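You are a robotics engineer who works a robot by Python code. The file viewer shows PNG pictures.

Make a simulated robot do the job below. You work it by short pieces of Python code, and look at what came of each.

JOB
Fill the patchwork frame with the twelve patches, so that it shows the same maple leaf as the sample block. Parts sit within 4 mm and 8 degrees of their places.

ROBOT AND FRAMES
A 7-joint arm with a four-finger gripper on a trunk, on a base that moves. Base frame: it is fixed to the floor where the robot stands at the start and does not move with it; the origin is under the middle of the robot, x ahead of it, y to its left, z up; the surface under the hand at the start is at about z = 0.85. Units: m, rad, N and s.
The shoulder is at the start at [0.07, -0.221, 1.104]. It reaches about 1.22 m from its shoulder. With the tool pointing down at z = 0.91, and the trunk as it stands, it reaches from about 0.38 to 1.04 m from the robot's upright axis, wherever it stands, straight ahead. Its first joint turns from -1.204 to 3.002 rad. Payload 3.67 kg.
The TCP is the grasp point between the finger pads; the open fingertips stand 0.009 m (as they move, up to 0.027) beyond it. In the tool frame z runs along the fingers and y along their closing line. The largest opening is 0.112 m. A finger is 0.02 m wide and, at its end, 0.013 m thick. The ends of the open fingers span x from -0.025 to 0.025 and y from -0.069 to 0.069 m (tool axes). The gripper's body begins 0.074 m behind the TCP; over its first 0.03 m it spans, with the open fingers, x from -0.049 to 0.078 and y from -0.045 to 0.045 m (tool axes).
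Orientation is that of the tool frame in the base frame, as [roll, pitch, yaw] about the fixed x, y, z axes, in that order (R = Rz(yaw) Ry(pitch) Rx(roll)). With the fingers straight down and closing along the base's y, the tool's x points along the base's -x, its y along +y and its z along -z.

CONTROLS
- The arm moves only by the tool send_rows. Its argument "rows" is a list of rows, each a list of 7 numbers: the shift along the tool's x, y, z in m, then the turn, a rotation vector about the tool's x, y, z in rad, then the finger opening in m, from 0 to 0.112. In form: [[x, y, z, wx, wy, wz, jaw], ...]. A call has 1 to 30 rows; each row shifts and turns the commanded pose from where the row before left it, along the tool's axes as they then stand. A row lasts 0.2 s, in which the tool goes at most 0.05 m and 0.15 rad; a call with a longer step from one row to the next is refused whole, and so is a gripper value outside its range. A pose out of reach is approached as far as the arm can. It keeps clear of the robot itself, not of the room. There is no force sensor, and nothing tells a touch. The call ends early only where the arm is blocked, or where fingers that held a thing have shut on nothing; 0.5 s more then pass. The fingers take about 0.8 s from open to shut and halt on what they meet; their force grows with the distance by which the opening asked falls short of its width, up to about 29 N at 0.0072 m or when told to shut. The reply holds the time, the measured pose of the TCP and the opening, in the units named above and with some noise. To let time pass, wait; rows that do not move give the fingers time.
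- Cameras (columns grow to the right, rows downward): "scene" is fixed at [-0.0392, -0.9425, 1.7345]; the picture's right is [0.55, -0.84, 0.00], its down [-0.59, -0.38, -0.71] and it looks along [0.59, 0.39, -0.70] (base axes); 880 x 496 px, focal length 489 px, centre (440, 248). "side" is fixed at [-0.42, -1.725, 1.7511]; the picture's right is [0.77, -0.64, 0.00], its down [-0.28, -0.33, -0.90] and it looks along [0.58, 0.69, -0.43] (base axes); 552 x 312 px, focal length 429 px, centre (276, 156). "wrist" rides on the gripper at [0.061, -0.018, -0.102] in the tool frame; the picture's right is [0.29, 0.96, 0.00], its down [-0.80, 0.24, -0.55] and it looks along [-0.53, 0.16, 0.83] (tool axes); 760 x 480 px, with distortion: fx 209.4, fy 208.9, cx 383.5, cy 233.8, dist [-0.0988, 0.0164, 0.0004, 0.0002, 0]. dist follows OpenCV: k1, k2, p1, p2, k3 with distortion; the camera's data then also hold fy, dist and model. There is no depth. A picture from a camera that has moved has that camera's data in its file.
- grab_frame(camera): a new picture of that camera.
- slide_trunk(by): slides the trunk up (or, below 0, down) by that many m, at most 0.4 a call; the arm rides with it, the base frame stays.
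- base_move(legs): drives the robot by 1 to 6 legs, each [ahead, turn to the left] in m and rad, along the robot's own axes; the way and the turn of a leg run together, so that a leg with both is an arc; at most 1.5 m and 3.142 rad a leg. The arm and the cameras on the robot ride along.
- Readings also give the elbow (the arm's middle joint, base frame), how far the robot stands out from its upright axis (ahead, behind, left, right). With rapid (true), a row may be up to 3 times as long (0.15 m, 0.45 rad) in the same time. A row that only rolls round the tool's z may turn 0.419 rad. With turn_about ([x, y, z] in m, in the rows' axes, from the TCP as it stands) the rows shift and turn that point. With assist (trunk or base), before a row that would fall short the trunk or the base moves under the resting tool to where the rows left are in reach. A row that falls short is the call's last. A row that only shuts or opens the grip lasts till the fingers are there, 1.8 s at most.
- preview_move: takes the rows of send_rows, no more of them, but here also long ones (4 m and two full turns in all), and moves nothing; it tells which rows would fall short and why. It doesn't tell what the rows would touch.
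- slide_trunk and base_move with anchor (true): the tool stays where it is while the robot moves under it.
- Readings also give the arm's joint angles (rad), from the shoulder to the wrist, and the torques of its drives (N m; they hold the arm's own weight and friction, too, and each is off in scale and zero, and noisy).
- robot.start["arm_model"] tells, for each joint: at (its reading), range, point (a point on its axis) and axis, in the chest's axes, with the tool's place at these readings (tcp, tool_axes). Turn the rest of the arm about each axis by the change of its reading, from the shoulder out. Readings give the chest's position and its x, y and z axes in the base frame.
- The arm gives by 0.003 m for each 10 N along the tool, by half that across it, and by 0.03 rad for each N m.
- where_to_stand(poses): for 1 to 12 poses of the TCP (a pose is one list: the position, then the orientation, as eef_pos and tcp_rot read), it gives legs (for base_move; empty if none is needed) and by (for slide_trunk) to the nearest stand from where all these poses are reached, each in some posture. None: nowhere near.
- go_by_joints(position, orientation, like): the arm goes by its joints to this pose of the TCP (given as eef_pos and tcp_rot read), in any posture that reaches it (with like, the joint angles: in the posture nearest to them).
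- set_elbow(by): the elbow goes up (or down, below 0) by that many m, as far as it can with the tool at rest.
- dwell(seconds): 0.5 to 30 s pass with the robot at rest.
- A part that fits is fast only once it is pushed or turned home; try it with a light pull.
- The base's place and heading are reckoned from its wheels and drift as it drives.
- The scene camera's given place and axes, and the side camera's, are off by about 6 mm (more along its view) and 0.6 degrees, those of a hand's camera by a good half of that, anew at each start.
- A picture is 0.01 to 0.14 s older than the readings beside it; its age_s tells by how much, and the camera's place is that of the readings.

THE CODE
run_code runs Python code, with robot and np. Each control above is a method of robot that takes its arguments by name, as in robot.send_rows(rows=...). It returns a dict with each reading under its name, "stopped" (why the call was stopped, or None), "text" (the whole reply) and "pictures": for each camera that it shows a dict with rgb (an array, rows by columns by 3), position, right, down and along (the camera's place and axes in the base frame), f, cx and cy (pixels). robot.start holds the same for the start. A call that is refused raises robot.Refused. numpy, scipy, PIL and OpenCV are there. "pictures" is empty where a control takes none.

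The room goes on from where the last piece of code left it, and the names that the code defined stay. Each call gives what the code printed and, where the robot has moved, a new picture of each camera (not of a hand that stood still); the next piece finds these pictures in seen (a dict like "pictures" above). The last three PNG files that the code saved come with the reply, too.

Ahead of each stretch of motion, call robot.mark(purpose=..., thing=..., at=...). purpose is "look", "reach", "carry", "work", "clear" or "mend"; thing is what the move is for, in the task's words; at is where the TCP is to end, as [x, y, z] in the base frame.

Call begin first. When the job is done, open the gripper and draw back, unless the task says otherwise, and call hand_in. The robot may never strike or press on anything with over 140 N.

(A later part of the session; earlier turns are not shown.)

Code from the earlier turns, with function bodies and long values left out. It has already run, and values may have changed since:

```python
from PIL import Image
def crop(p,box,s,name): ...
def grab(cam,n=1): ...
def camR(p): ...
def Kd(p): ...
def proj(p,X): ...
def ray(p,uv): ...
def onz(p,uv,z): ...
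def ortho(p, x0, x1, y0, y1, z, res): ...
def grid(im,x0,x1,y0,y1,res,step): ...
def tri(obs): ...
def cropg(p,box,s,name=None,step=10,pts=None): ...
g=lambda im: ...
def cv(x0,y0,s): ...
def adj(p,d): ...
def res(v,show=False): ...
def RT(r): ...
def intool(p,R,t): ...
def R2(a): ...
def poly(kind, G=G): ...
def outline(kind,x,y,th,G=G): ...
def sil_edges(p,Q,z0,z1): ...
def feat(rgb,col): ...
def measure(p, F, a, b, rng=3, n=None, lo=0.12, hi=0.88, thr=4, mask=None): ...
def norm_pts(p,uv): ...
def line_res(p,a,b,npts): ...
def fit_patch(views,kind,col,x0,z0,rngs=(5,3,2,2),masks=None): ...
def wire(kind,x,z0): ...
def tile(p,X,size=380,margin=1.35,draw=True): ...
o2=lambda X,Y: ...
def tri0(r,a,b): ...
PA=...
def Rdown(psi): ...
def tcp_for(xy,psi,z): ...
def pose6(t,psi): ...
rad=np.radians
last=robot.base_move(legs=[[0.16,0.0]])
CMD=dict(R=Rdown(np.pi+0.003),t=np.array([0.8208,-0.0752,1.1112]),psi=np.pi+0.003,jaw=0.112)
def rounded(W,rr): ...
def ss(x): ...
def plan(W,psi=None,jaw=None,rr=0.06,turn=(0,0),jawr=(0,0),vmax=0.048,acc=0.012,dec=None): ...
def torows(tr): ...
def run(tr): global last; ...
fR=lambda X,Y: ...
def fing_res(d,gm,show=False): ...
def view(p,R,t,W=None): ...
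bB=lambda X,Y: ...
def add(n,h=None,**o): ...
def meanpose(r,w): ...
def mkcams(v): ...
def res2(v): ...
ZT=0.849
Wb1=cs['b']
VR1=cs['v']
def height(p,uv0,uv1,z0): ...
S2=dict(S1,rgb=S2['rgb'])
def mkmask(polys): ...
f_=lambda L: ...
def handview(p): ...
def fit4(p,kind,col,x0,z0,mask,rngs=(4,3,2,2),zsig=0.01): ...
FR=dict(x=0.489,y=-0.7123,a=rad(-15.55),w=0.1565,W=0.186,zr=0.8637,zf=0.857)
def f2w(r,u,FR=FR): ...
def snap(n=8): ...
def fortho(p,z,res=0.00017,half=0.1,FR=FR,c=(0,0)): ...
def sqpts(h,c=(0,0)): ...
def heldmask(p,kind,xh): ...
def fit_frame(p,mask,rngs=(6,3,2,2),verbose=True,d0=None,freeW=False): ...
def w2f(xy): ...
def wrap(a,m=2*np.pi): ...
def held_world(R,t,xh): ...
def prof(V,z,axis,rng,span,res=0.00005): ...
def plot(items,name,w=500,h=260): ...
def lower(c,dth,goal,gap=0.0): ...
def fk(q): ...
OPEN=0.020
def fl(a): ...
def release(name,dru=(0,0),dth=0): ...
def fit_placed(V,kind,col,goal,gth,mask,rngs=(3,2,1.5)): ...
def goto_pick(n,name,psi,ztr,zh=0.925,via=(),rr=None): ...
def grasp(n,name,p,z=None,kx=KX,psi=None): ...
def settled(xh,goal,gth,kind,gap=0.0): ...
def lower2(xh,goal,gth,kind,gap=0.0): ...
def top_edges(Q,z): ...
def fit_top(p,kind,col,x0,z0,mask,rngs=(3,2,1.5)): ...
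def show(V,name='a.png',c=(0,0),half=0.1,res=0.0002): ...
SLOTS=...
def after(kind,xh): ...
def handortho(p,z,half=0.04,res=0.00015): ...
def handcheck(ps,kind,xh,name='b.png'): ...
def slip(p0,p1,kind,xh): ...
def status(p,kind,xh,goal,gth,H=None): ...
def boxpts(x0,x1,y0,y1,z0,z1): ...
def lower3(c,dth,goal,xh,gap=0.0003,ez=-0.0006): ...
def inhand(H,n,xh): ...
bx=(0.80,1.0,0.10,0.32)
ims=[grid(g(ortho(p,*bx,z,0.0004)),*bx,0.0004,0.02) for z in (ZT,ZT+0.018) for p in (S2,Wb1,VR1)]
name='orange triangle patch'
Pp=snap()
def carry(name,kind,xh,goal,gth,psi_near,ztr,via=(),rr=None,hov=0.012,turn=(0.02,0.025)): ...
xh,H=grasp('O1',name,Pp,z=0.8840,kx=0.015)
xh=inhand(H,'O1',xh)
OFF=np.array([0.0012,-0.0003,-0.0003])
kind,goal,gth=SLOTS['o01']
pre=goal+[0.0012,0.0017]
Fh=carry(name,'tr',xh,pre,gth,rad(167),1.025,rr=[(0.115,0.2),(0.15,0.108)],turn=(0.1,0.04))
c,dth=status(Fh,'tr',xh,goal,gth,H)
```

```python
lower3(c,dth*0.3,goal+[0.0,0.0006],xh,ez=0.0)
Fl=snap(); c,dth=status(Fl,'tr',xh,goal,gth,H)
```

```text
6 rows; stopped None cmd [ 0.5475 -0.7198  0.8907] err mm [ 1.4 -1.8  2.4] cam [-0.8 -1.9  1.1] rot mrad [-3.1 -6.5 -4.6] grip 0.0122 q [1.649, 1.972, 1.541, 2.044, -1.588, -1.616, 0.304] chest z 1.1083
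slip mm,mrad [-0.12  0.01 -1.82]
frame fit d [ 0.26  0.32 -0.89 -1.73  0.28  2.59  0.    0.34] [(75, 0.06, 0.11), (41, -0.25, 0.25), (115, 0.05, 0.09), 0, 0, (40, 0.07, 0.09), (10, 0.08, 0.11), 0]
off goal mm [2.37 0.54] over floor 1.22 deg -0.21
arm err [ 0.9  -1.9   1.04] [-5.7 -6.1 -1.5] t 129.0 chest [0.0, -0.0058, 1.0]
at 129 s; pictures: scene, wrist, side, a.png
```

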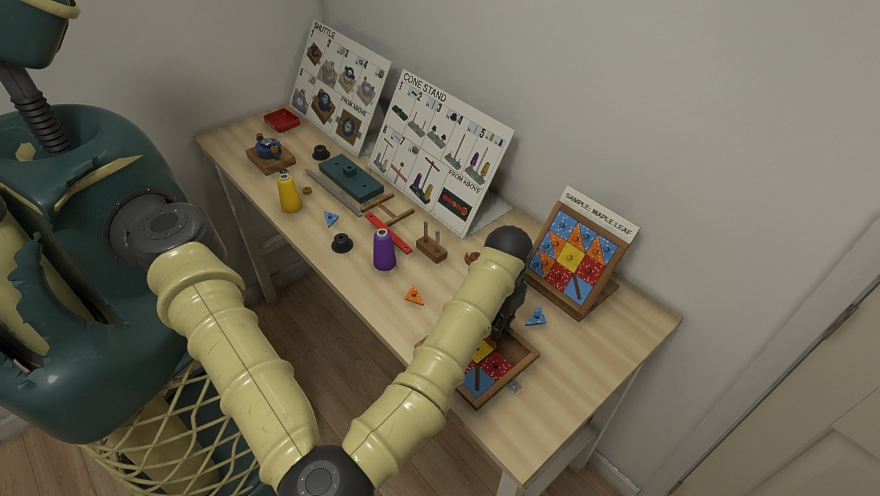

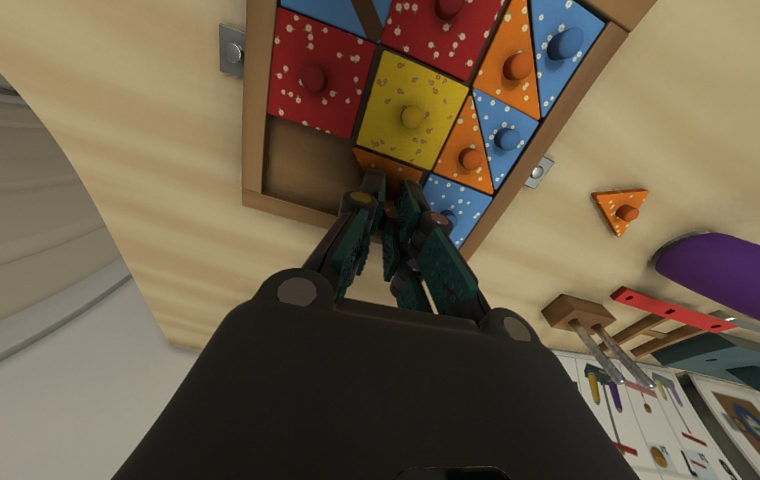

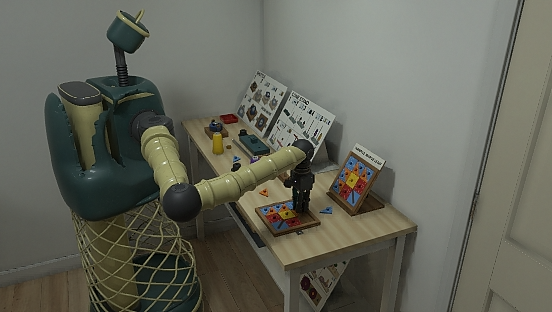

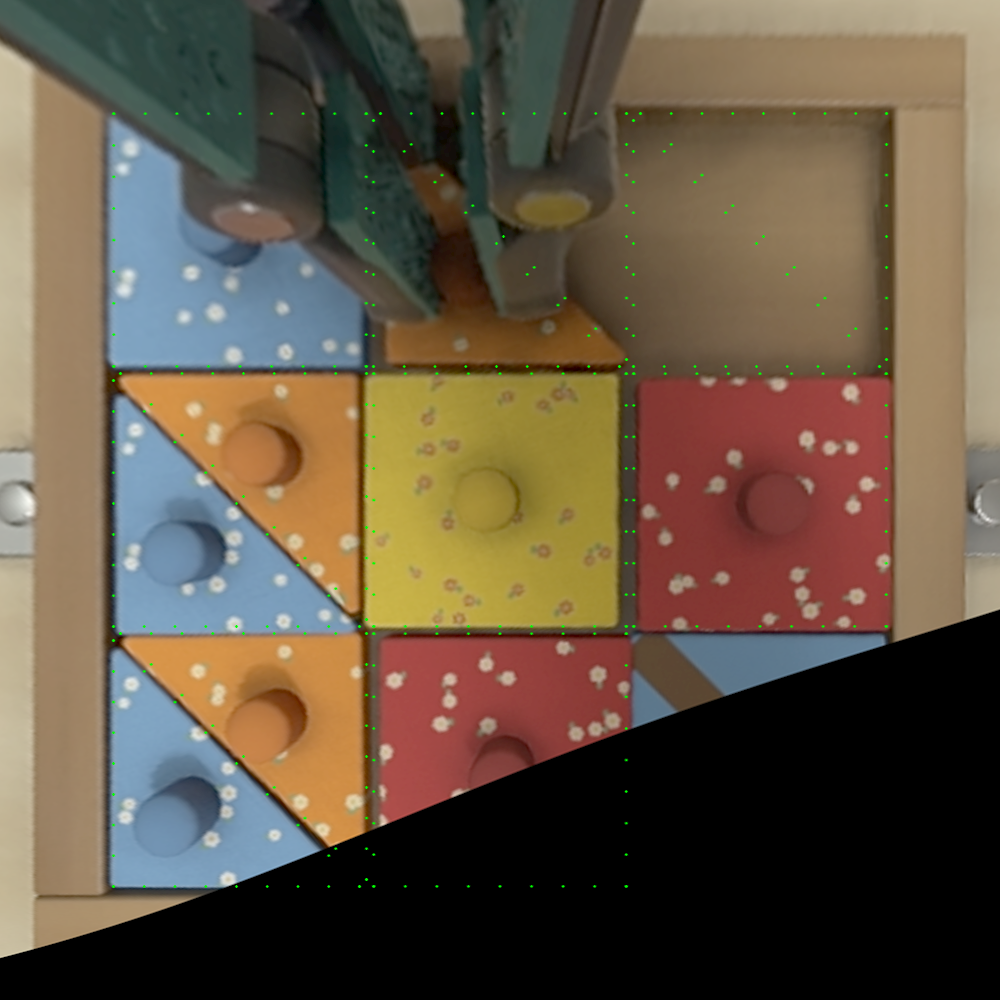

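```python
release(name,(-0.0029,-0.0012))
V=after('tr',xh)
name='blue triangle patch'
OFF=np.array([0.0015,-0.0005,-0.0005])
goto_pick('B1',name,rad(162),1.02,rr=[(0.115,0.17),(0.13,0.09)])
Pp=snap(); print(last['elbow'])
```

```text
2 rows; stopped None cmd [ 0.5471 -0.7166  0.8907] err mm [ 2.  -2.7  1.5] cam [ 1.8 -1.   1.5] rot mrad [-3.7 -4.3 -5.6] grip 0.0122 q [1.648, 1.97, 1.536, 2.039, -1.587, -1.613, 0.3] chest z 1.1068
1 rows; stopped None cmd [ 0.5471 -0.7166  0.8907] err mm [ 2.  -1.3  1.8] cam [ 0.6 -1.7  1.8] rot mrad [ 2.9 -7.8  2.4] grip 0.0201 q [1.649, 1.97, 1.536, 2.037, -1.581, -1.611, 0.291] chest z 1.1063
frame fit d [-0.28  0.05 -0.51 -1.39  0.34  3.38  0.    0.34] [(75, 0.07, 0.14), (36, -0.2, 0.2), (107, 0.04, 0.08), 0, 0, (40, 0.06, 0.08), (10, 0.1, 0.15), 0]
arm err [ 1.35 -1.34  1.5 ]
19 rows; stopped None cmd [ 0.6483 -0.18    0.925 ] err mm [ 1.  -0.  -0.2] cam [ 1.4 -1.6 -0.2] rot mrad [ 0.3 -1.1  5.6] grip 0.0259 q [1.611, 1.03, 1.625, 2.426, -1.491, -1.613, 1.71] chest z 1.1081
[0.5316, -0.6485, 1.1215]
at 140 s; pictures: scene, wrist, side, a.png
```

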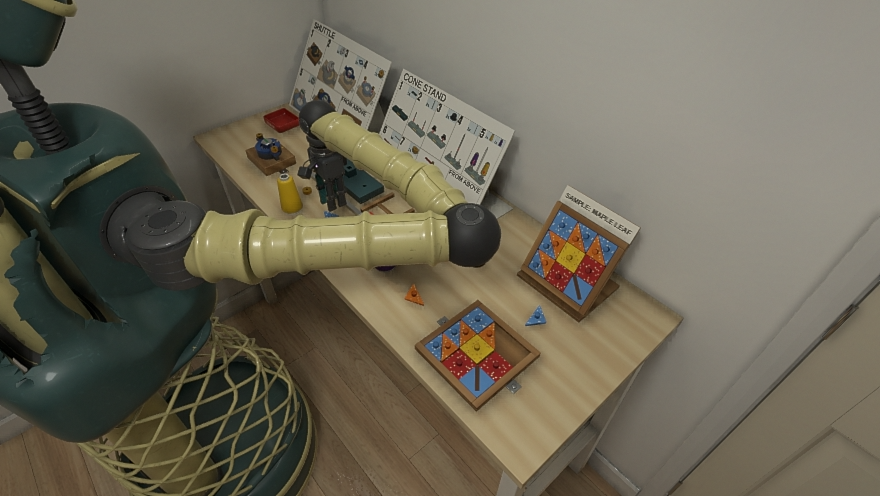

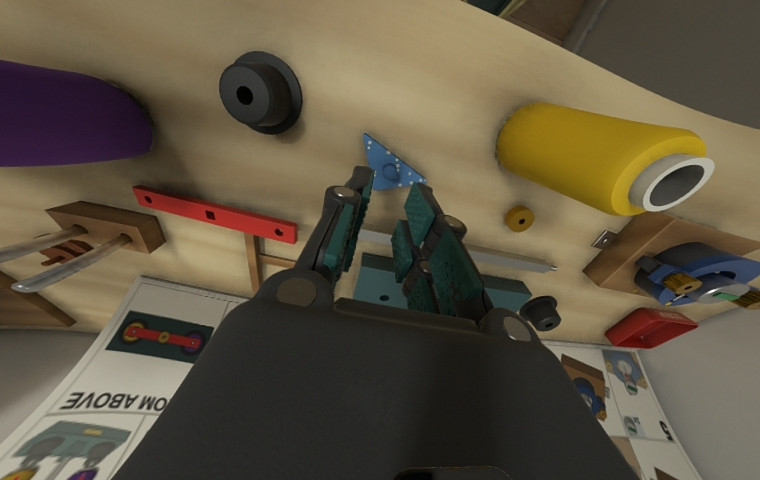

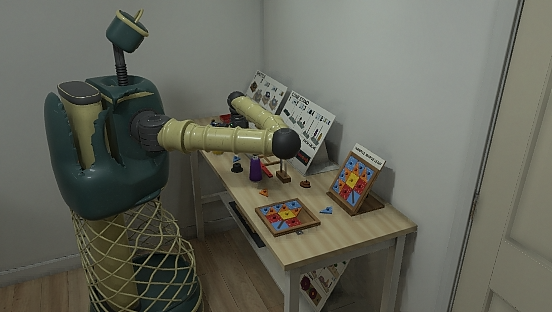

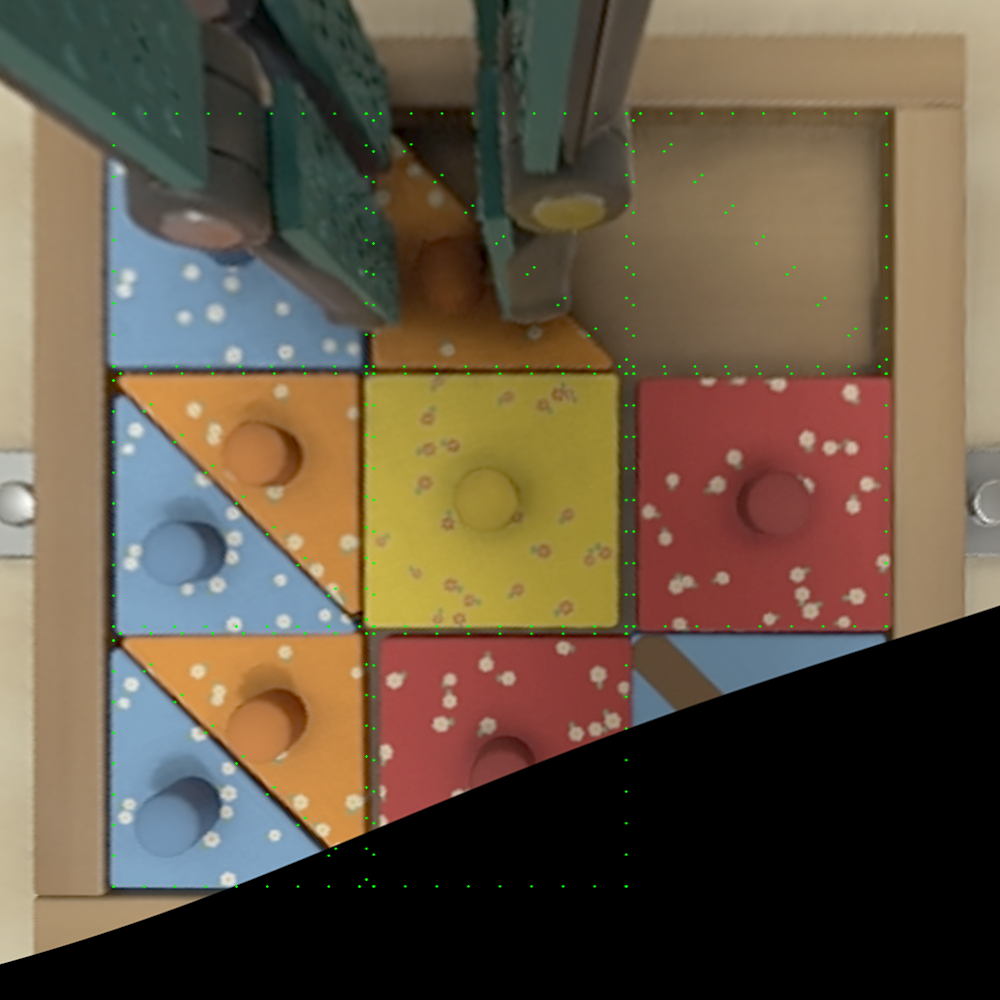

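```python
xh,H=grasp('B1',name,Pp,z=0.8843,kx=0.0165); xh=inhand(H,'B1',xh)
OFF=np.array([0.0015,-0.0007,0.0])
kind,goal,gth=SLOTS['b01']; pre=goal+[0.003,-0.0016]
Fh=carry(name,'tr',xh,pre,gth,rad(138),1.025,rr=[(0.115,0.13),(0.13,0.108)],turn=(0.1,0.04))
c,dth=status(Fh,'tr',xh,goal,gth,H); handcheck([H,Fh],'tr',xh); print(last['elbow'])
```

```text
patch [ 0.6349 -0.1755 -0.6452  0.8493] 0.07 [38, 59, 30] move [  1.1  -0.  -40.7]
6 rows; stopped None cmd [ 0.6494 -0.18    0.8843] err mm [ 1.   0.6 -0.2] cam [ 2.3 -1.4 -0.1] rot mrad [2.7 3.3 6.6] grip 0.0118 q [1.564, 1.03, 1.576, 2.426, -1.571, -1.571, 1.709] chest z 1.1062
in hand [ 0.0163  0.0001 -3.4797 -0.0345] 0.09 [7, 44, 22] turned -0.41
xh [ 0.0162  0.0001 -3.4799 -0.0346] 0.08 [7, 44, 22]
22 rows; stopped None cmd [ 0.5537 -0.7496  0.9026] err mm [-0.2  0.5 -1. ] cam [-0.7 -0.6 -0.8] rot mrad [-0.2 -1.1  5.9] grip 0.0118 q [1.688, 1.957, 1.536, 1.981, -1.59, -1.656, 0.744] chest z 1.1099
slip mm,mrad [-0.06 -0.01 -0.37]
frame fit d [ 0.46 -0.39 -0.19  0.39 -0.06  0.96  0.    0.19] [(95, 0.22, 0.23), (49, -0.46, 0.46), (79, 0.09, 0.13), 0, (20, -0.27, 0.27), (40, 0.13, 0.13), (8, -0.05, 0.17), 0]
off goal mm [ 3.1  -3.01] over floor 10.92 deg 0.21
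arm err [ 0.1  -0.29 -1.07] [-0.2 -0.8  7. ] t 147.3 chest [0.0001, -0.0089, 1.0]
[0.0719, -0.7161, 1.0878]
at 147 s; pictures: scene, wrist, side, a.png, b.png
```

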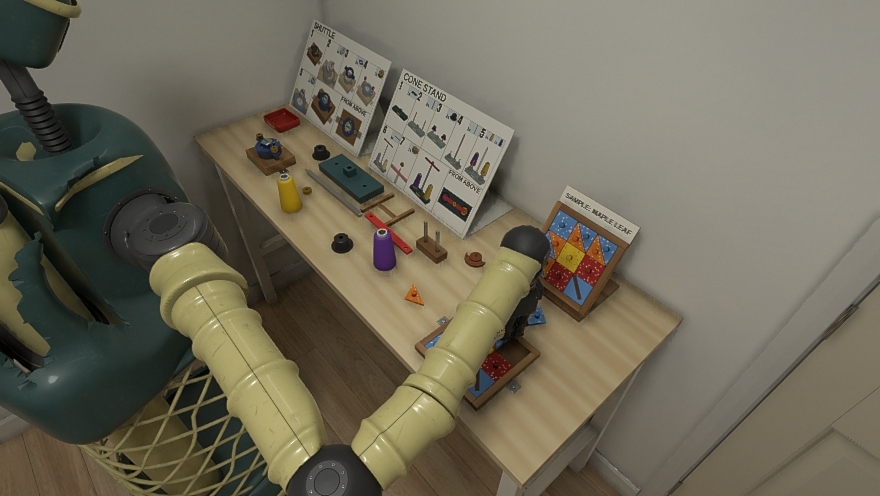

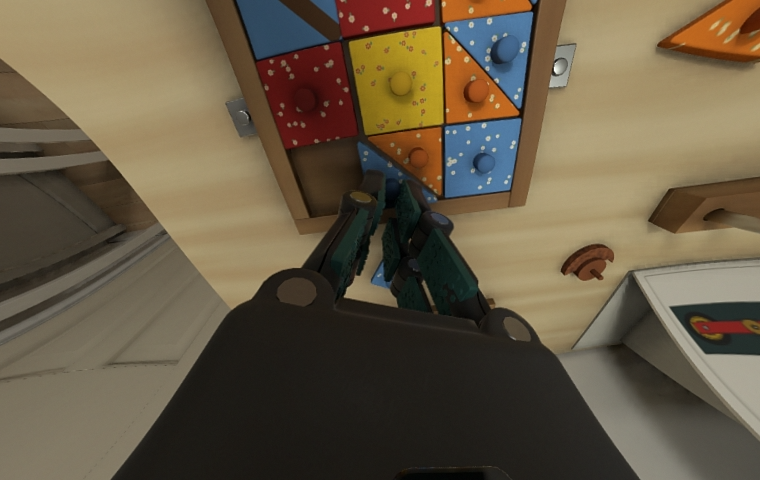

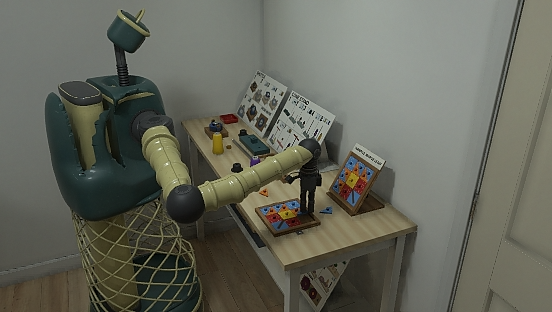

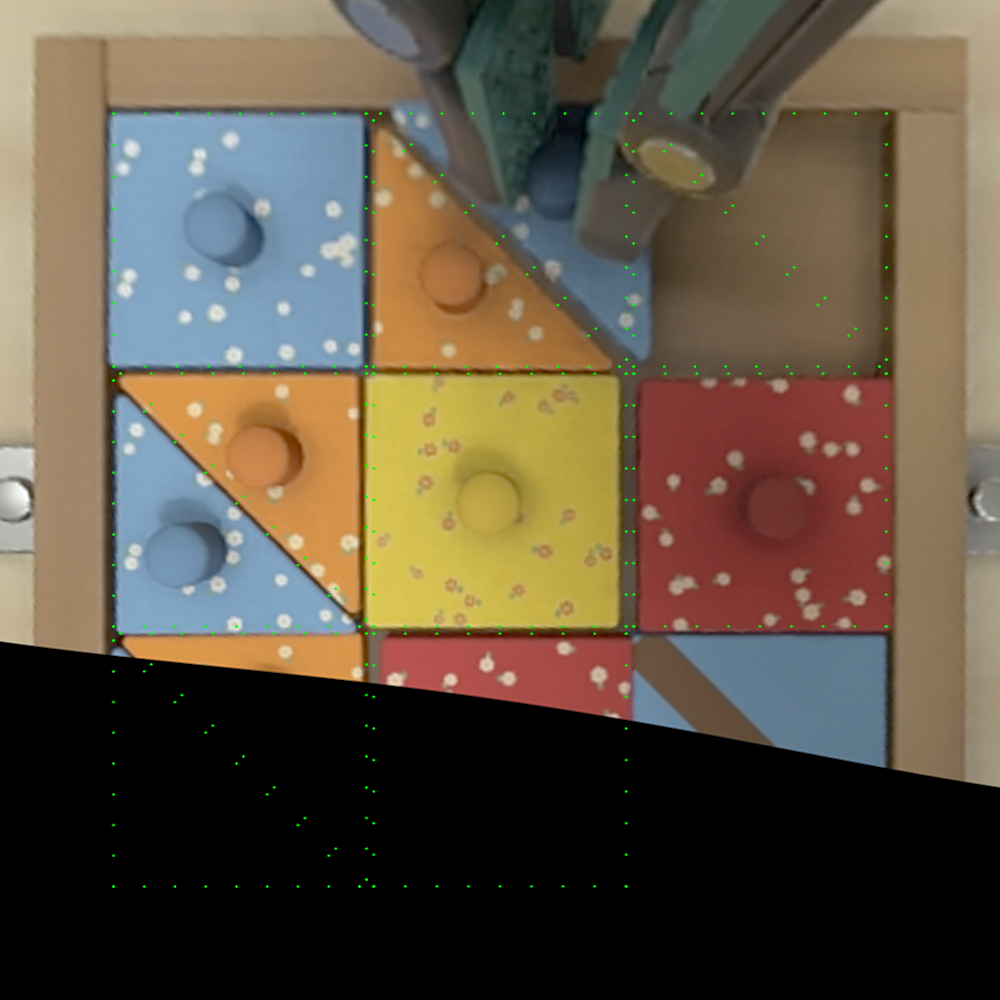

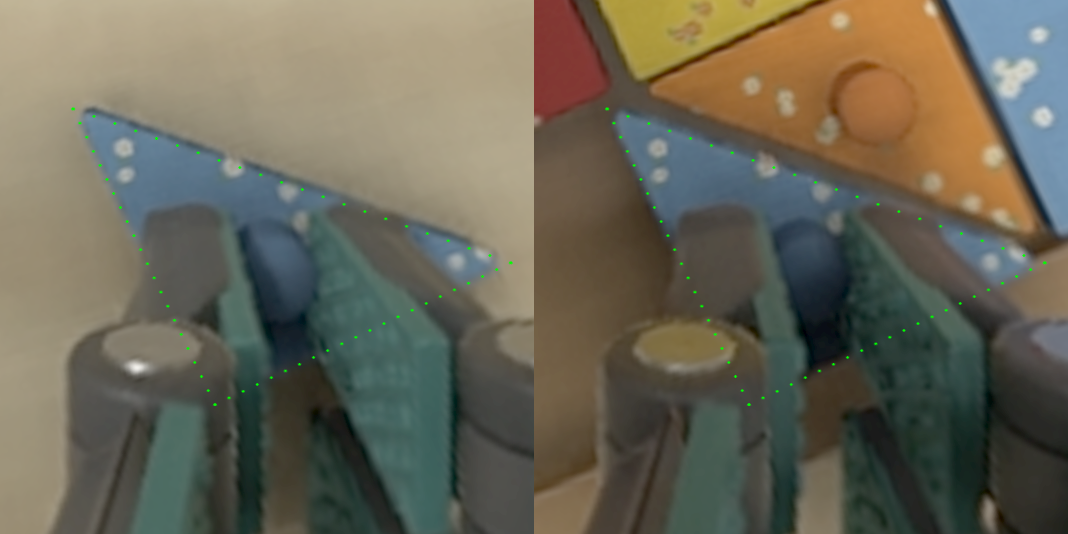

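```python
lower3(c,0,goal+[0.0031,-0.0025],xh,ez=0.0003)
Fl=snap(); c,dth=status(Fl,'tr',xh,goal,gth,H)
```

```text
6 rows; stopped None cmd [ 0.5542 -0.7497  0.8906] err mm [ 1.4 -1.1  1.5] cam [-0.8 -0.7  1.5] rot mrad [-0.  -4.   5.9] grip 0.0118 q [1.684, 1.955, 1.52, 1.981, -1.599, -1.635, 0.745] chest z 1.1106
slip mm,mrad [-0.05 -0.04  1.3 ]
frame fit d [ 0.13 -0.33 -0.3   0.39  0.08  0.09  0.    0.19] [(94, 0.23, 0.25), (48, -0.51, 0.51), (76, 0.06, 0.11), 0, (15, -0.44, 0.44), (40, 0.14, 0.14), (2, -0.11, 0.11), 0]
off goal mm [ 3.7  -1.72] over floor 1.24 deg 0.26
arm err [ 0.62 -1.1   1.28] [-0.6 -2.4  6.2] t 148.7 chest [0.0, -0.0098, 1.0]
at 149 s; pictures: scene, wrist, side, a.png
```

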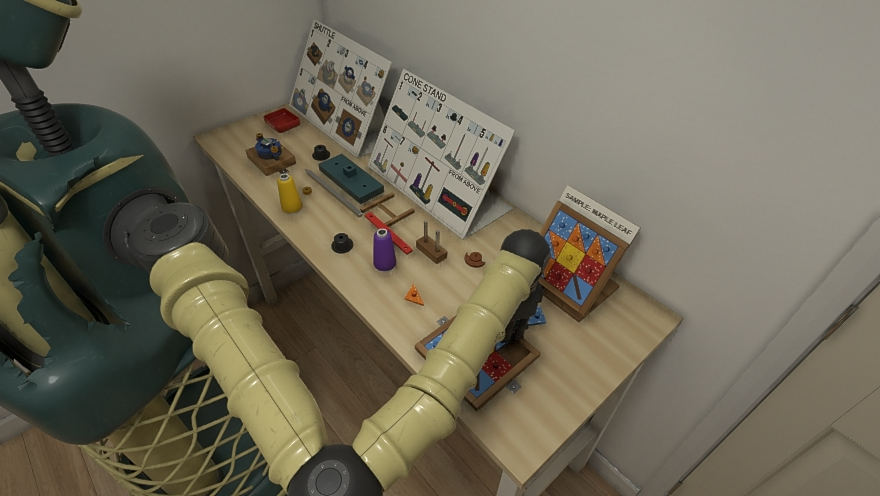

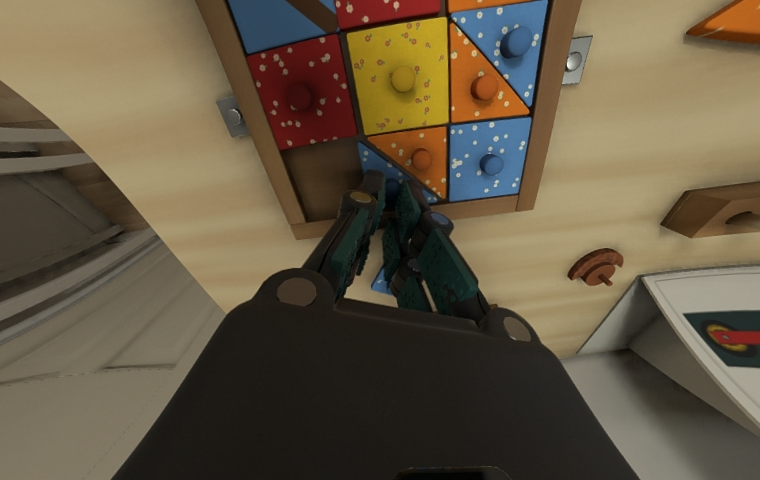

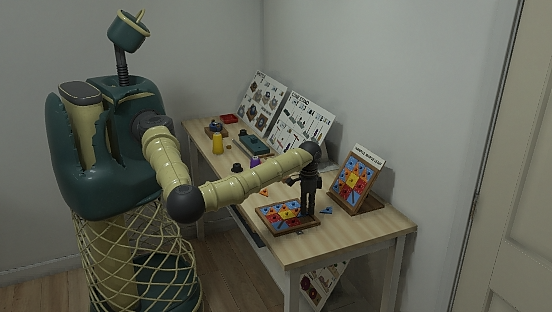

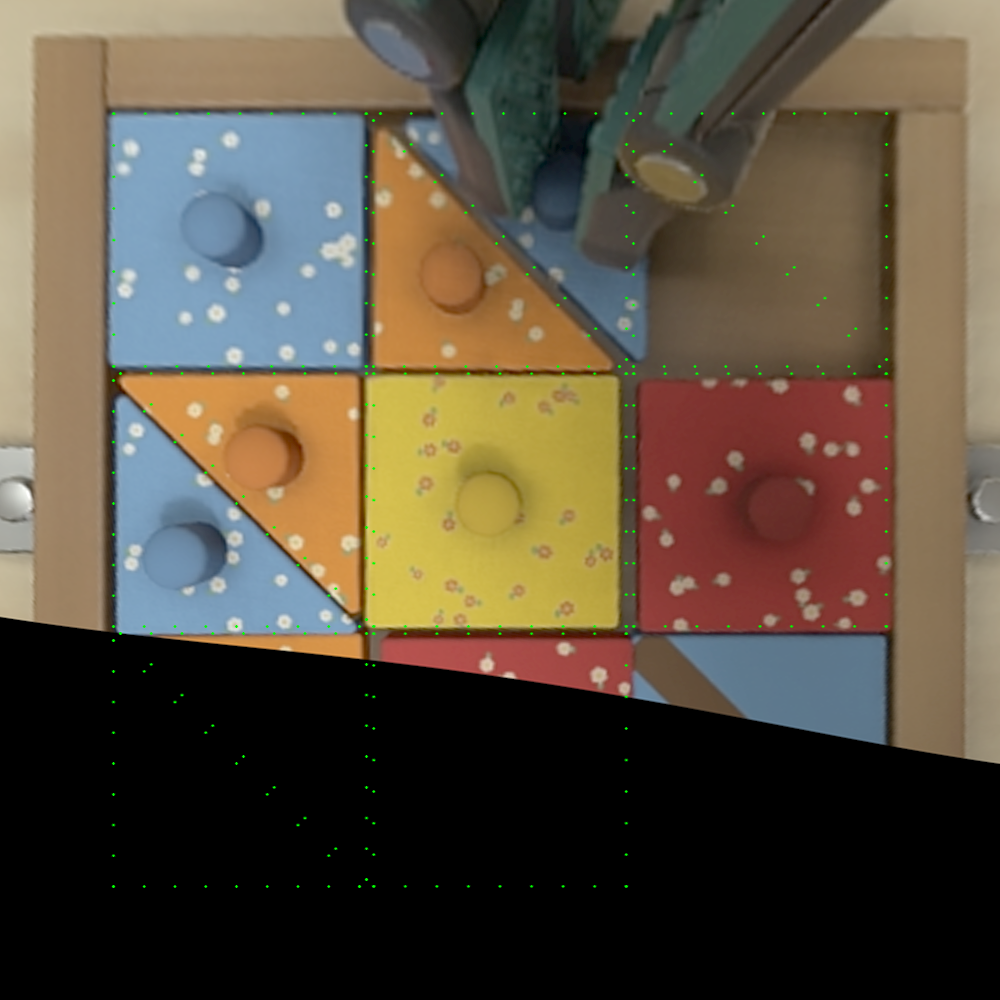

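```python
def release(name,dru=(0,0),dth=0,dz=0):
    t=CMD['t']+np.r_[f2w(*dru)-f2w(0,0),dz]
    if np.hypot(*dru)>0 or dth:
        run([((CMD['t']+t)/2,CMD['psi']-dth/2,CMD['jaw']),(t,CMD['psi']-dth,CMD['jaw'])])
    robot.mark(purpose='clear',thing=name,at=fl(t))
    run([(t,CMD['psi'],OPEN)])
release(name,(-0.0051,0.0011),dz=-0.0005)
V=after('tr',xh)
name='orange triangle patch'
OFF=np.array([0.002,-0.001,-0.0005])
goto_pick('O4',name,rad(156),0.942)
Pp=snap()
xh,H=grasp('O4',name,Pp,z=0.8840,kx=0.015); xh=inhand(H,'O4',xh)
```

```text
2 rows; stopped None cmd [ 0.5566 -0.7451  0.8901] err mm [ 1.4 -0.9  2.1] cam [ 0.7 -1.4  2.1] rot mrad [-6.  -1.4  2.9] grip 0.0124 q [1.682, 1.948, 1.513, 1.977, -1.6, -1.628, 0.749] chest z 1.109
1 rows; stopped None cmd [ 0.5566 -0.7451  0.8901] err mm [ 2.3 -0.5  2.8] cam [ 2.2 -0.6  2. ] rot mrad [-3.9 -0.5  4.9] grip 0.0193 q [1.682, 1.946, 1.51, 1.965, -1.595, -1.627, 0.74] chest z 1.1094
frame fit d [-0.54  0.24 -0.21  0.88  0.34  1.12  0.    0.16] [(94, 0.2, 0.21), (36, -0.7, 0.7), (75, 0.06, 0.1), 0, (14, -0.36, 0.36), (40, 0.11, 0.11), (2, 0.01, 0.01), 0]
arm err [ 1.73 -0.34  2.2 ]
10 rows; stopped None cmd [ 0.5512 -0.5223  0.925 ] err mm [-0.1 -1.7 -1.2] cam [ 0.1 -2.9 -1.3] rot mrad [2.3 1.2 1.3] grip 0.0256 q [1.693, 1.868, 1.559, 2.379, -1.517, -1.669, 0.934] chest z 1.1116
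patch [ 0.5392 -0.5155  2.5282  0.8497] 0.16 [60, 29, 31] move [  1.7   2.9 -41. ]
6 rows; stopped None cmd [ 0.5529 -0.5194  0.884 ] err mm [-0.  -2.   0.6] cam [ 0.7 -3.2 -0.5] rot mrad [5.2 5.3 2.3] grip 0.0121 q [1.658, 1.862, 1.487, 2.382, -1.583, -1.59, 0.939] chest z 1.1116
in hand [ 0.0156 -0.0002 -0.1896 -0.0343] 0.05 [51, 10, 15] turned 0.28
xh [ 0.0155 -0.0002 -0.1896 -0.0345] 0.05 [51, 10, 16]
at 155 s; pictures: scene, wrist, side, a.png
```

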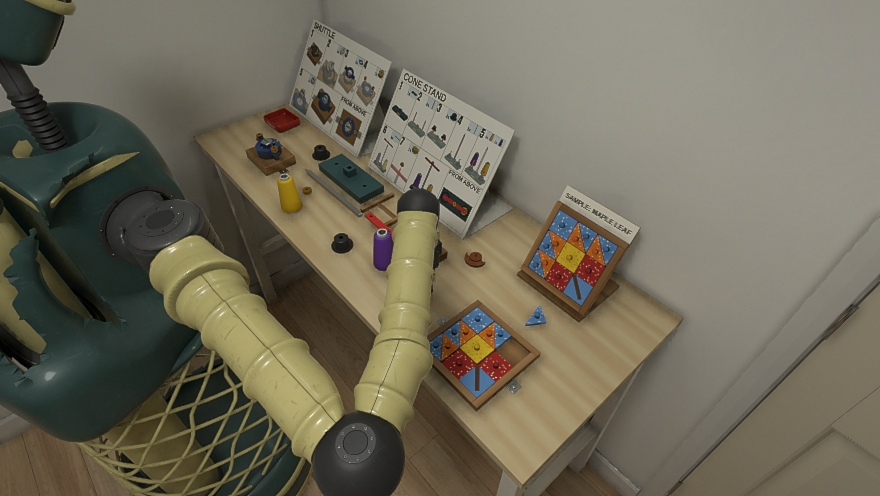

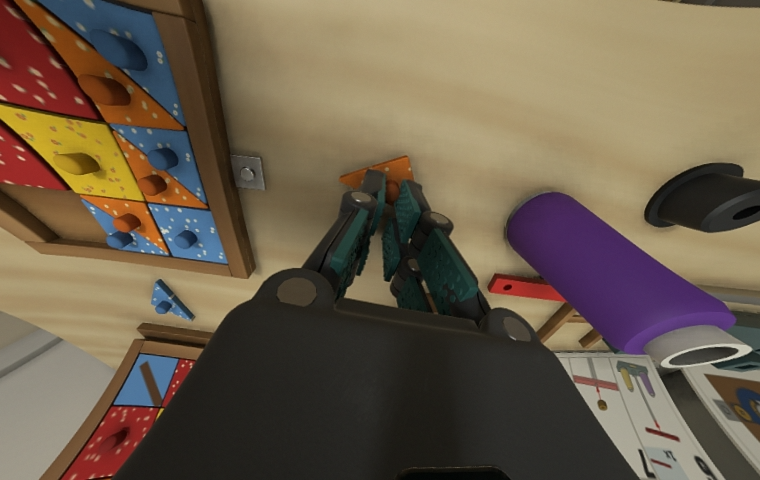

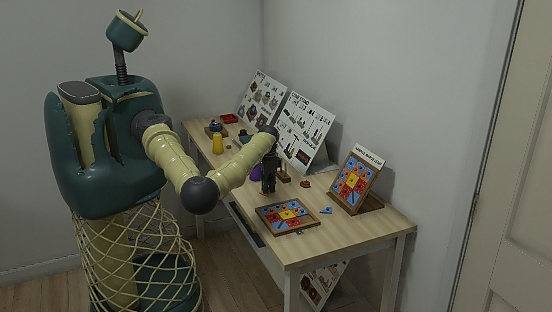

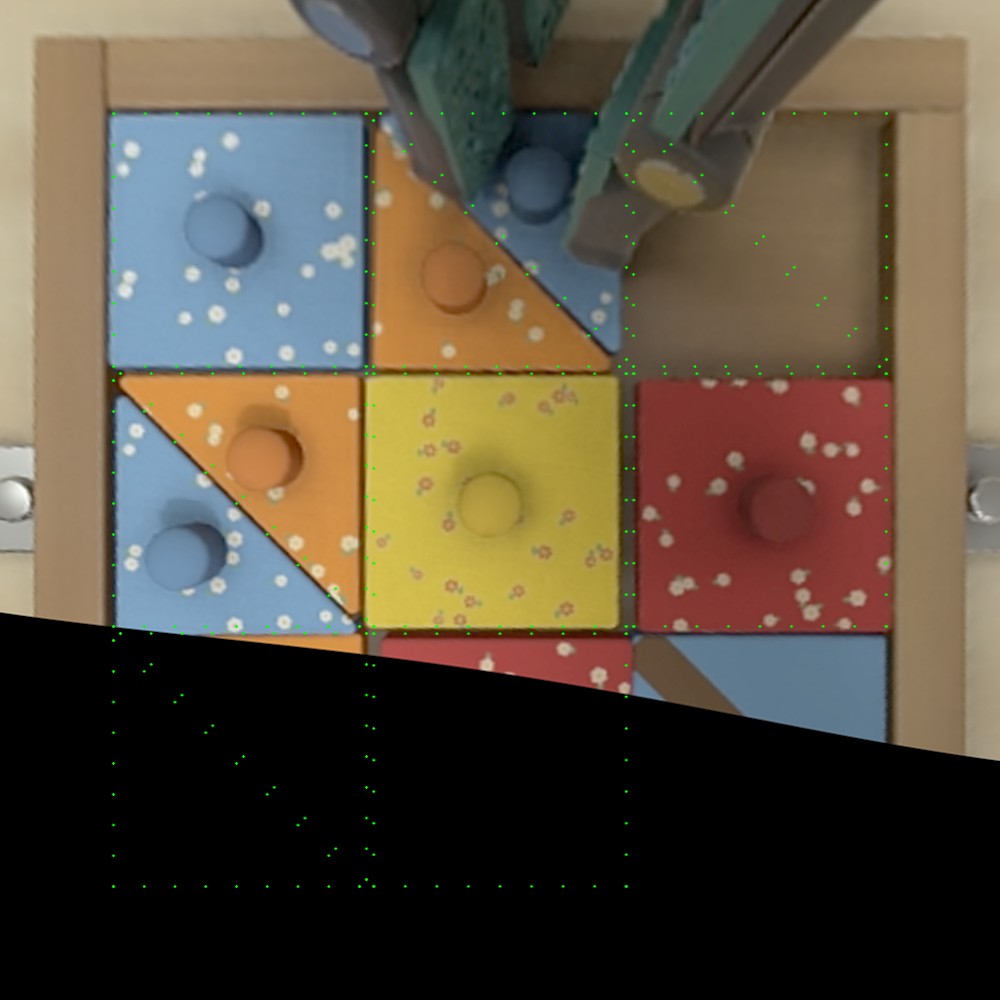

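```python
OFF=np.array([0.0013,0.0005,-0.0003])
kind,goal,gth=SLOTS['o02']; pre=goal+[0.0003,0.0005]
Fh=carry(name,'tr',xh,pre,gth,rad(130),0.942,turn=(0.04,0.03))
c,dth=status(Fh,'tr',xh,goal,gth,H); handcheck([H,Fh],'tr',xh)
```

```text
14 rows; stopped None cmd [ 0.5279 -0.7783  0.9028] err mm [ 1.2 -0.3 -0. ] cam [ 0.7 -2.1  0.7] rot mrad [ 4.  -0.   5.6] grip 0.0121 q [1.695, 1.998, 1.555, 1.95, -1.59, -1.679, 0.82] chest z 1.1051
slip mm,mrad [ -0.08   0.12 -10.47]
frame fit d [ 0.3  -0.19 -0.45  0.58 -0.84  0.24  0.    0.21] [(89, 0.2, 0.22), (63, -0.16, 0.16), (74, 0.04, 0.12), 0, (40, -0.18, 0.2), (40, 0.09, 0.09), (22, 0.15, 0.15), 0]
off goal mm [1.99 0.8 ] over floor 12.13 deg -0.47
arm err [ 1.25 -1.13 -0.22] [3.4 0.3 5.2] t 159.5 chest [0.0001, -0.0111, 0.9999]
at 160 s; pictures: scene, wrist, side, a.png, b.png
```

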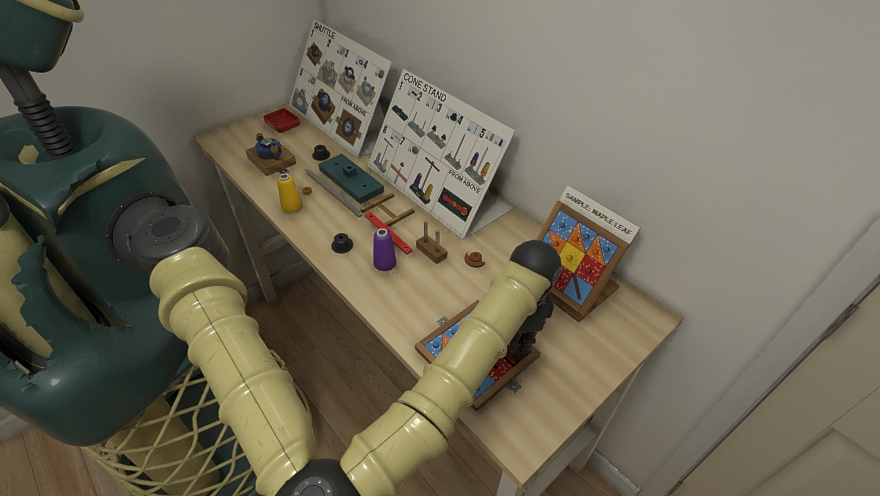

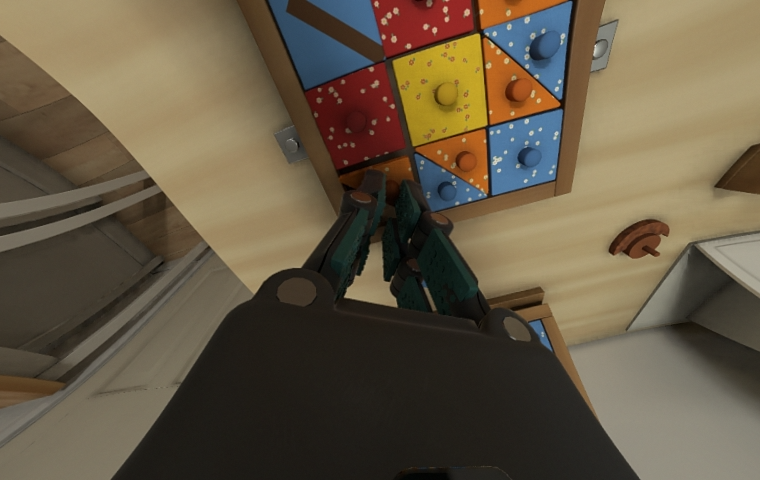

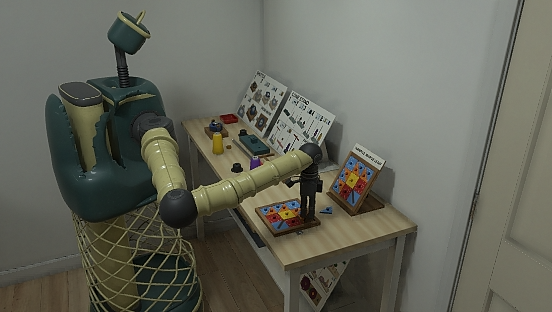

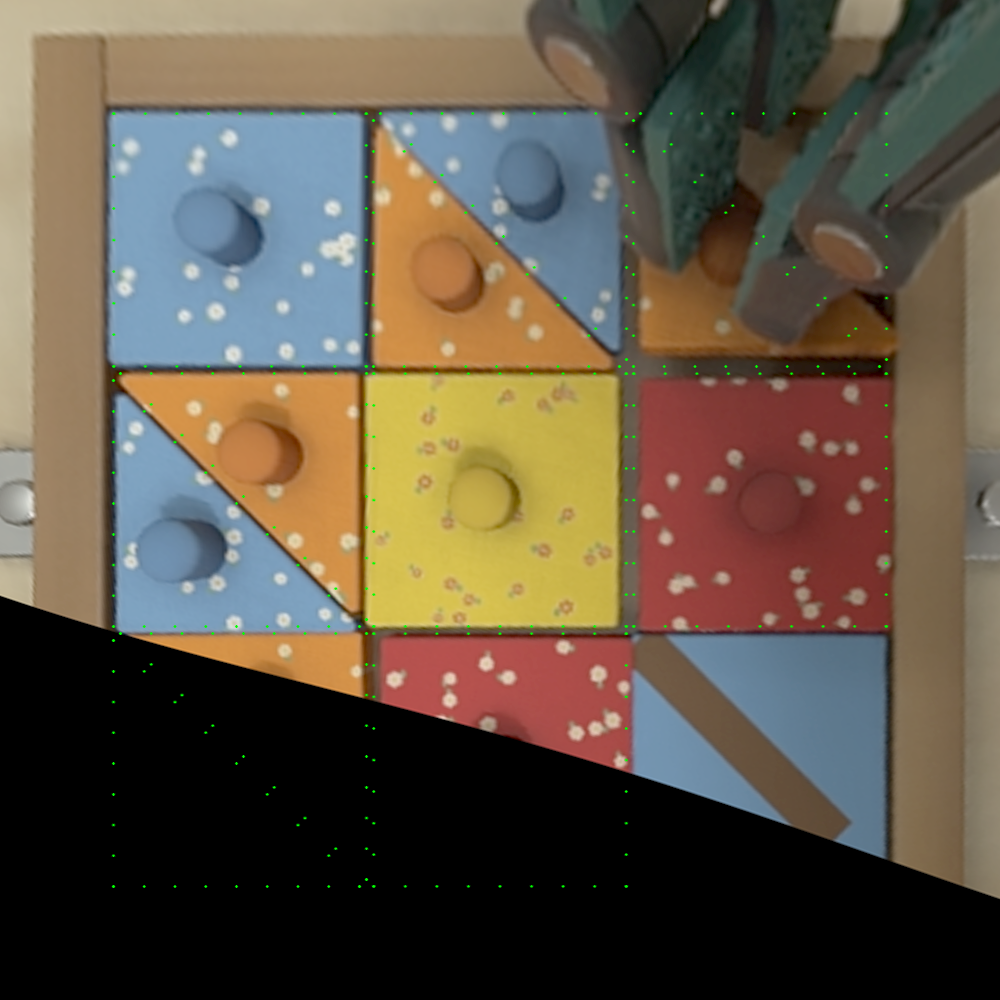

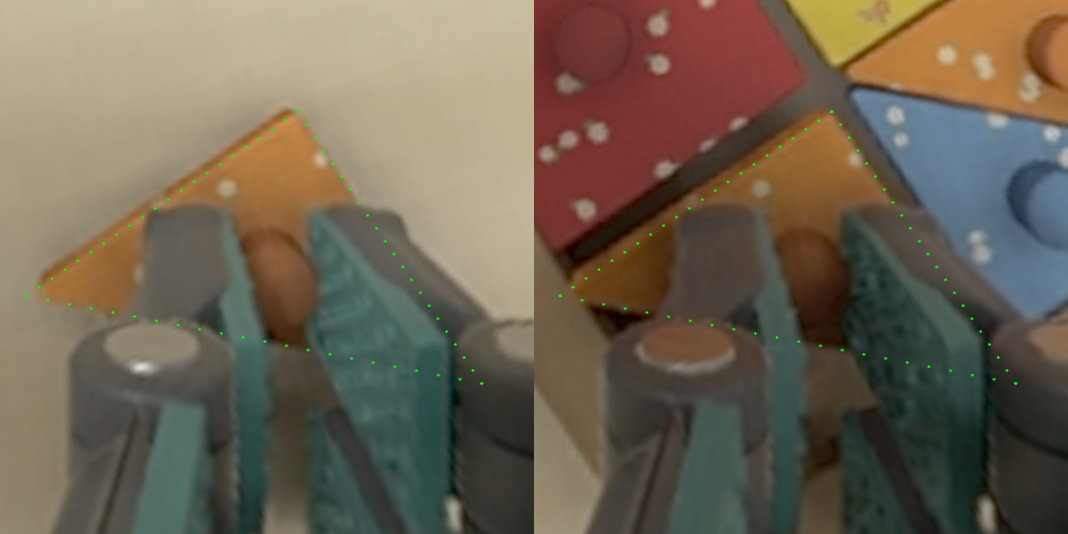

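```python
lower3(c,0,goal+[0.0003,-0.0004],xh,gap=0.001,ez=-0.0002)
Fl=snap(); c,dth=status(Fl,'tr',xh,goal,gth,H)
```

```text
6 rows; stopped None cmd [ 0.5272 -0.7763  0.8917] err mm [ 0.5 -1.1  1. ] cam [-0.3 -1.6  0.1] rot mrad [ 5.3 -1.6  5.6] grip 0.0121 q [1.689, 2.004, 1.536, 1.96, -1.595, -1.658, 0.824] chest z 1.1051
slip mm,mrad [-0.19 -0.13  4.62]
frame fit d [ 0.5   0.63 -0.23  0.38 -1.17 -1.56  0.    0.16] [(88, 0.28, 0.3), (66, -0.22, 0.22), (73, 0.06, 0.1), 0, (40, -0.21, 0.23), (40, 0.12, 0.13), (20, 0.07, 0.1), 0]
off goal mm [-0.57 -0.9 ] over floor 1.45 deg 0.37
arm err [ 0.68 -0.3   0.21] [ 4.7 -1.1  4.8] t 161.5 chest [0.0001, -0.0114, 0.9999]
at 162 s; pictures: scene, wrist, side, a.png
```

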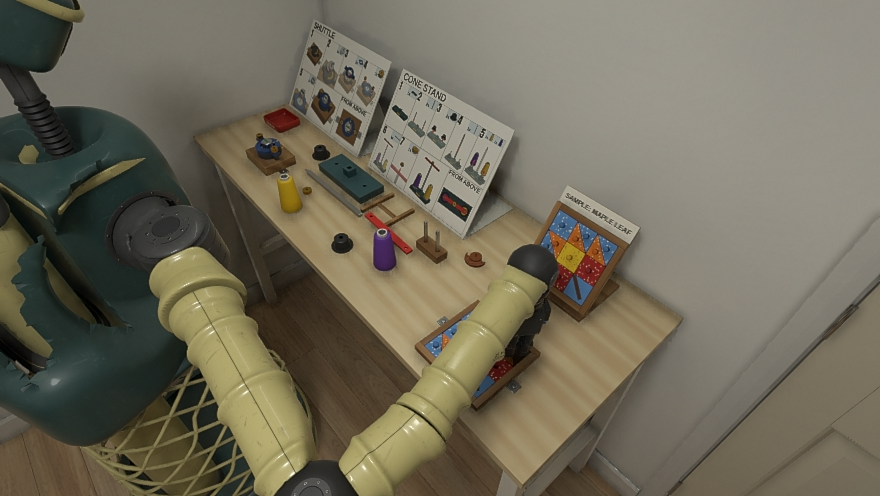

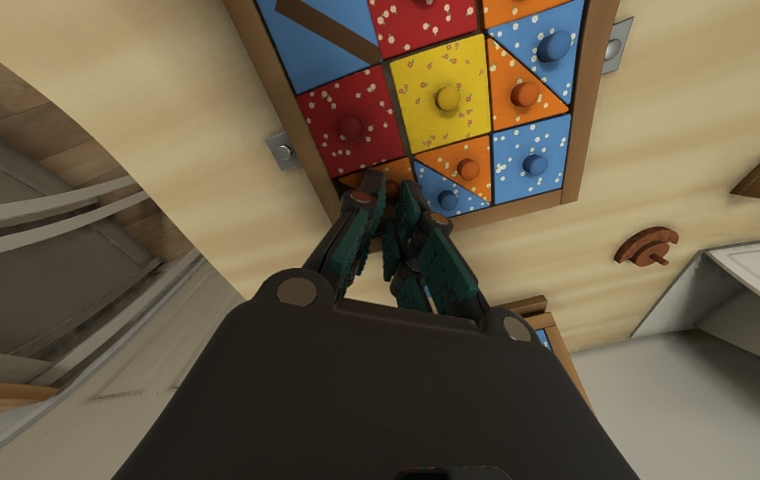

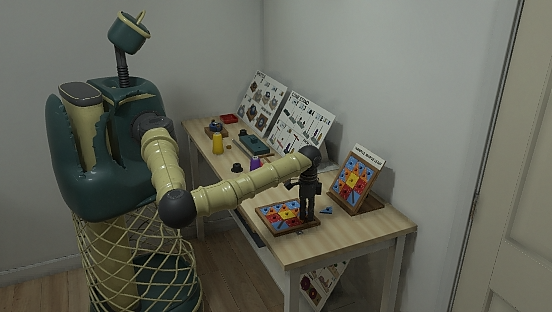

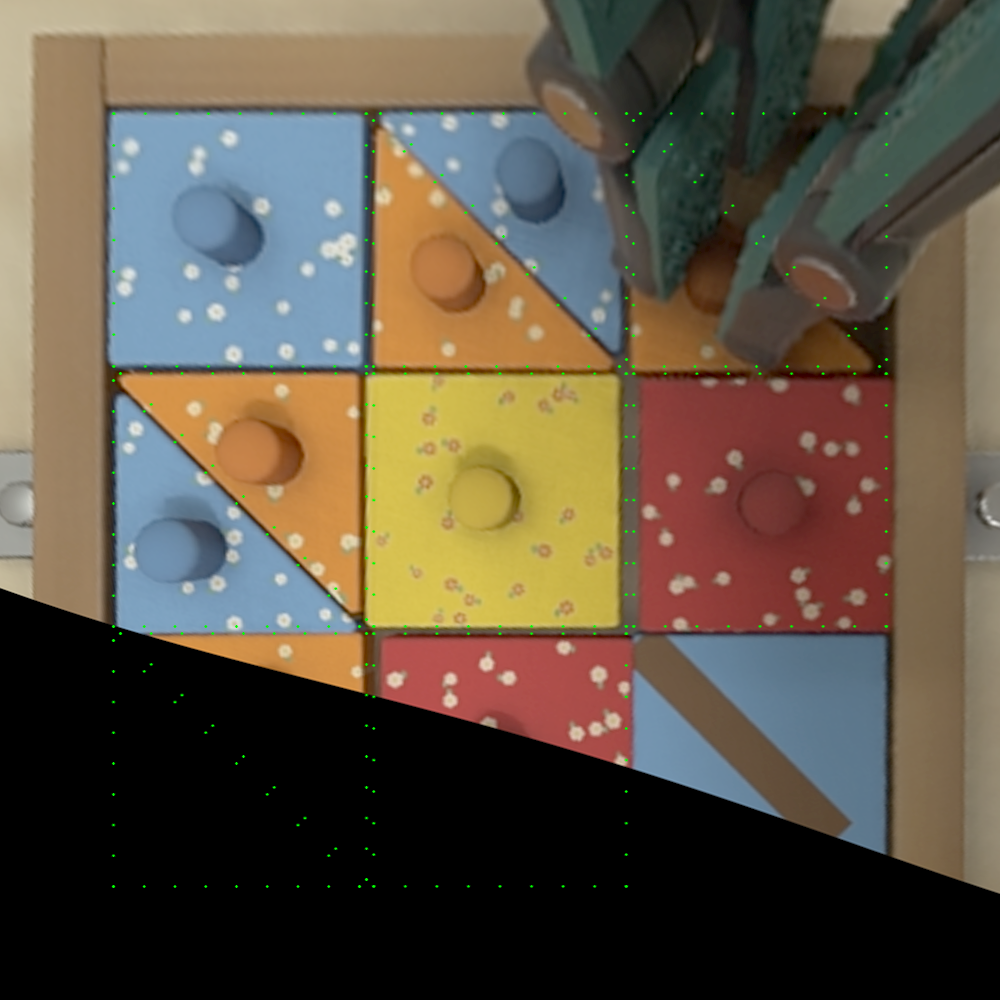

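```python
release(name)
V=after('tr',xh)
name='blue triangle patch'
OFF=np.array([0.0015,0.0005,-0.0005]); PA['B2'][2][:2]=[0.6395,-0.779]
goto_pick('B2',name,rad(108),0.935)
Pp=snap()
xh,H=grasp('B2',name,Pp,z=0.8845,kx=0.0165); xh=inhand(H,'B2',xh)
OFF=np.array([0.0012,-0.0003,-0.0003])
kind,goal,gth=SLOTS['b02']; pre=goal+[-0.0007,-0.0007]
Fh=carry(name,'tr',xh,pre,gth,rad(138),0.935,turn=(0.025,0.03))
c,dth=status(Fh,'tr',xh,goal,gth,H); handcheck([H,Fh],'tr',xh)
```

```text
1 rows; stopped None cmd [ 0.5272 -0.7763  0.8917] err mm [1.3 1.4 0.6] cam [-0.9 -0.3  1. ] rot mrad [ 5.3 -1.6  5.6] grip 0.0201 q [1.689, 2.004, 1.536, 1.957, -1.595, -1.656, 0.822] chest z 1.105
frame fit d [ 0.6  -0.59  0.16  0.3  -1.07 -0.64  0.    0.15] [(76, 0.25, 0.3), (57, -0.18, 0.18), (73, 0.05, 0.08), 0, (40, -0.1, 0.15), (40, 0.09, 0.1), (21, 0.06, 0.1), 0]
arm err [0.9  0.36 0.86]
8 rows; stopped None cmd [ 0.6426 -0.7938  0.925 ] err mm [0.2 0.4 0.2] cam [-1.2  0.2 -0.9] rot mrad [-3.  -0.4  0. ] grip 0.0261 q [1.7, 1.773, 1.576, 1.777, -1.592, -1.703, 1.258] chest z 1.1053
patch [ 0.6378 -0.7792 -1.617   0.8488] 0.08 [39, 60, 30] move [  0.8  -1.2 -40.5]
6 rows; stopped None cmd [ 0.6435 -0.7949  0.8845] err mm [ 0.7 -0.2  1.9] cam [-0.3 -1.3  0.6] rot mrad [-0.5  1.5 -1. ] grip 0.0123 q [1.677, 1.777, 1.517, 1.768, -1.6, -1.621, 1.251] chest z 1.1061
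in hand [ 0.0175 -0.     -3.4984 -0.0353] 0.13 [9, 48, 22] turned 0.2
xh [ 0.0175 -0.     -3.4986 -0.0355] 0.12 [9, 48, 22]
10 rows; stopped None cmd [ 0.543  -0.7974  0.9038] err mm [ 0.2 -1.1 -1.5] cam [-0.2 -1.1 -1.8] rot mrad [ 3.5 -3.   2.2] grip 0.0123 q [1.707, 1.965, 1.546, 1.897, -1.599, -1.679, 0.635] chest z 1.106
slip mm,mrad [-0.04  0.03 -2.2 ]
frame fit d [ 0.86  0.39 -0.22 -1.94 -0.91 -2.18  0.    0.27] [(66, 0.12, 0.22), (74, -0.14, 0.14), (72, 0.04, 0.11), 0, (4, -0.46, 0.46), (40, 0.1, 0.12), 0, 0]
off goal mm [-0.35 -0.76] over floor 10.44 deg -0.3
arm err [ 0.95 -0.56 -1.83] [-0.3 -2.2 -0.1] t 170.1 chest [0.0, -0.0136, 0.9999]
at 170 s; pictures: scene, wrist, side, a.png, b.png
```

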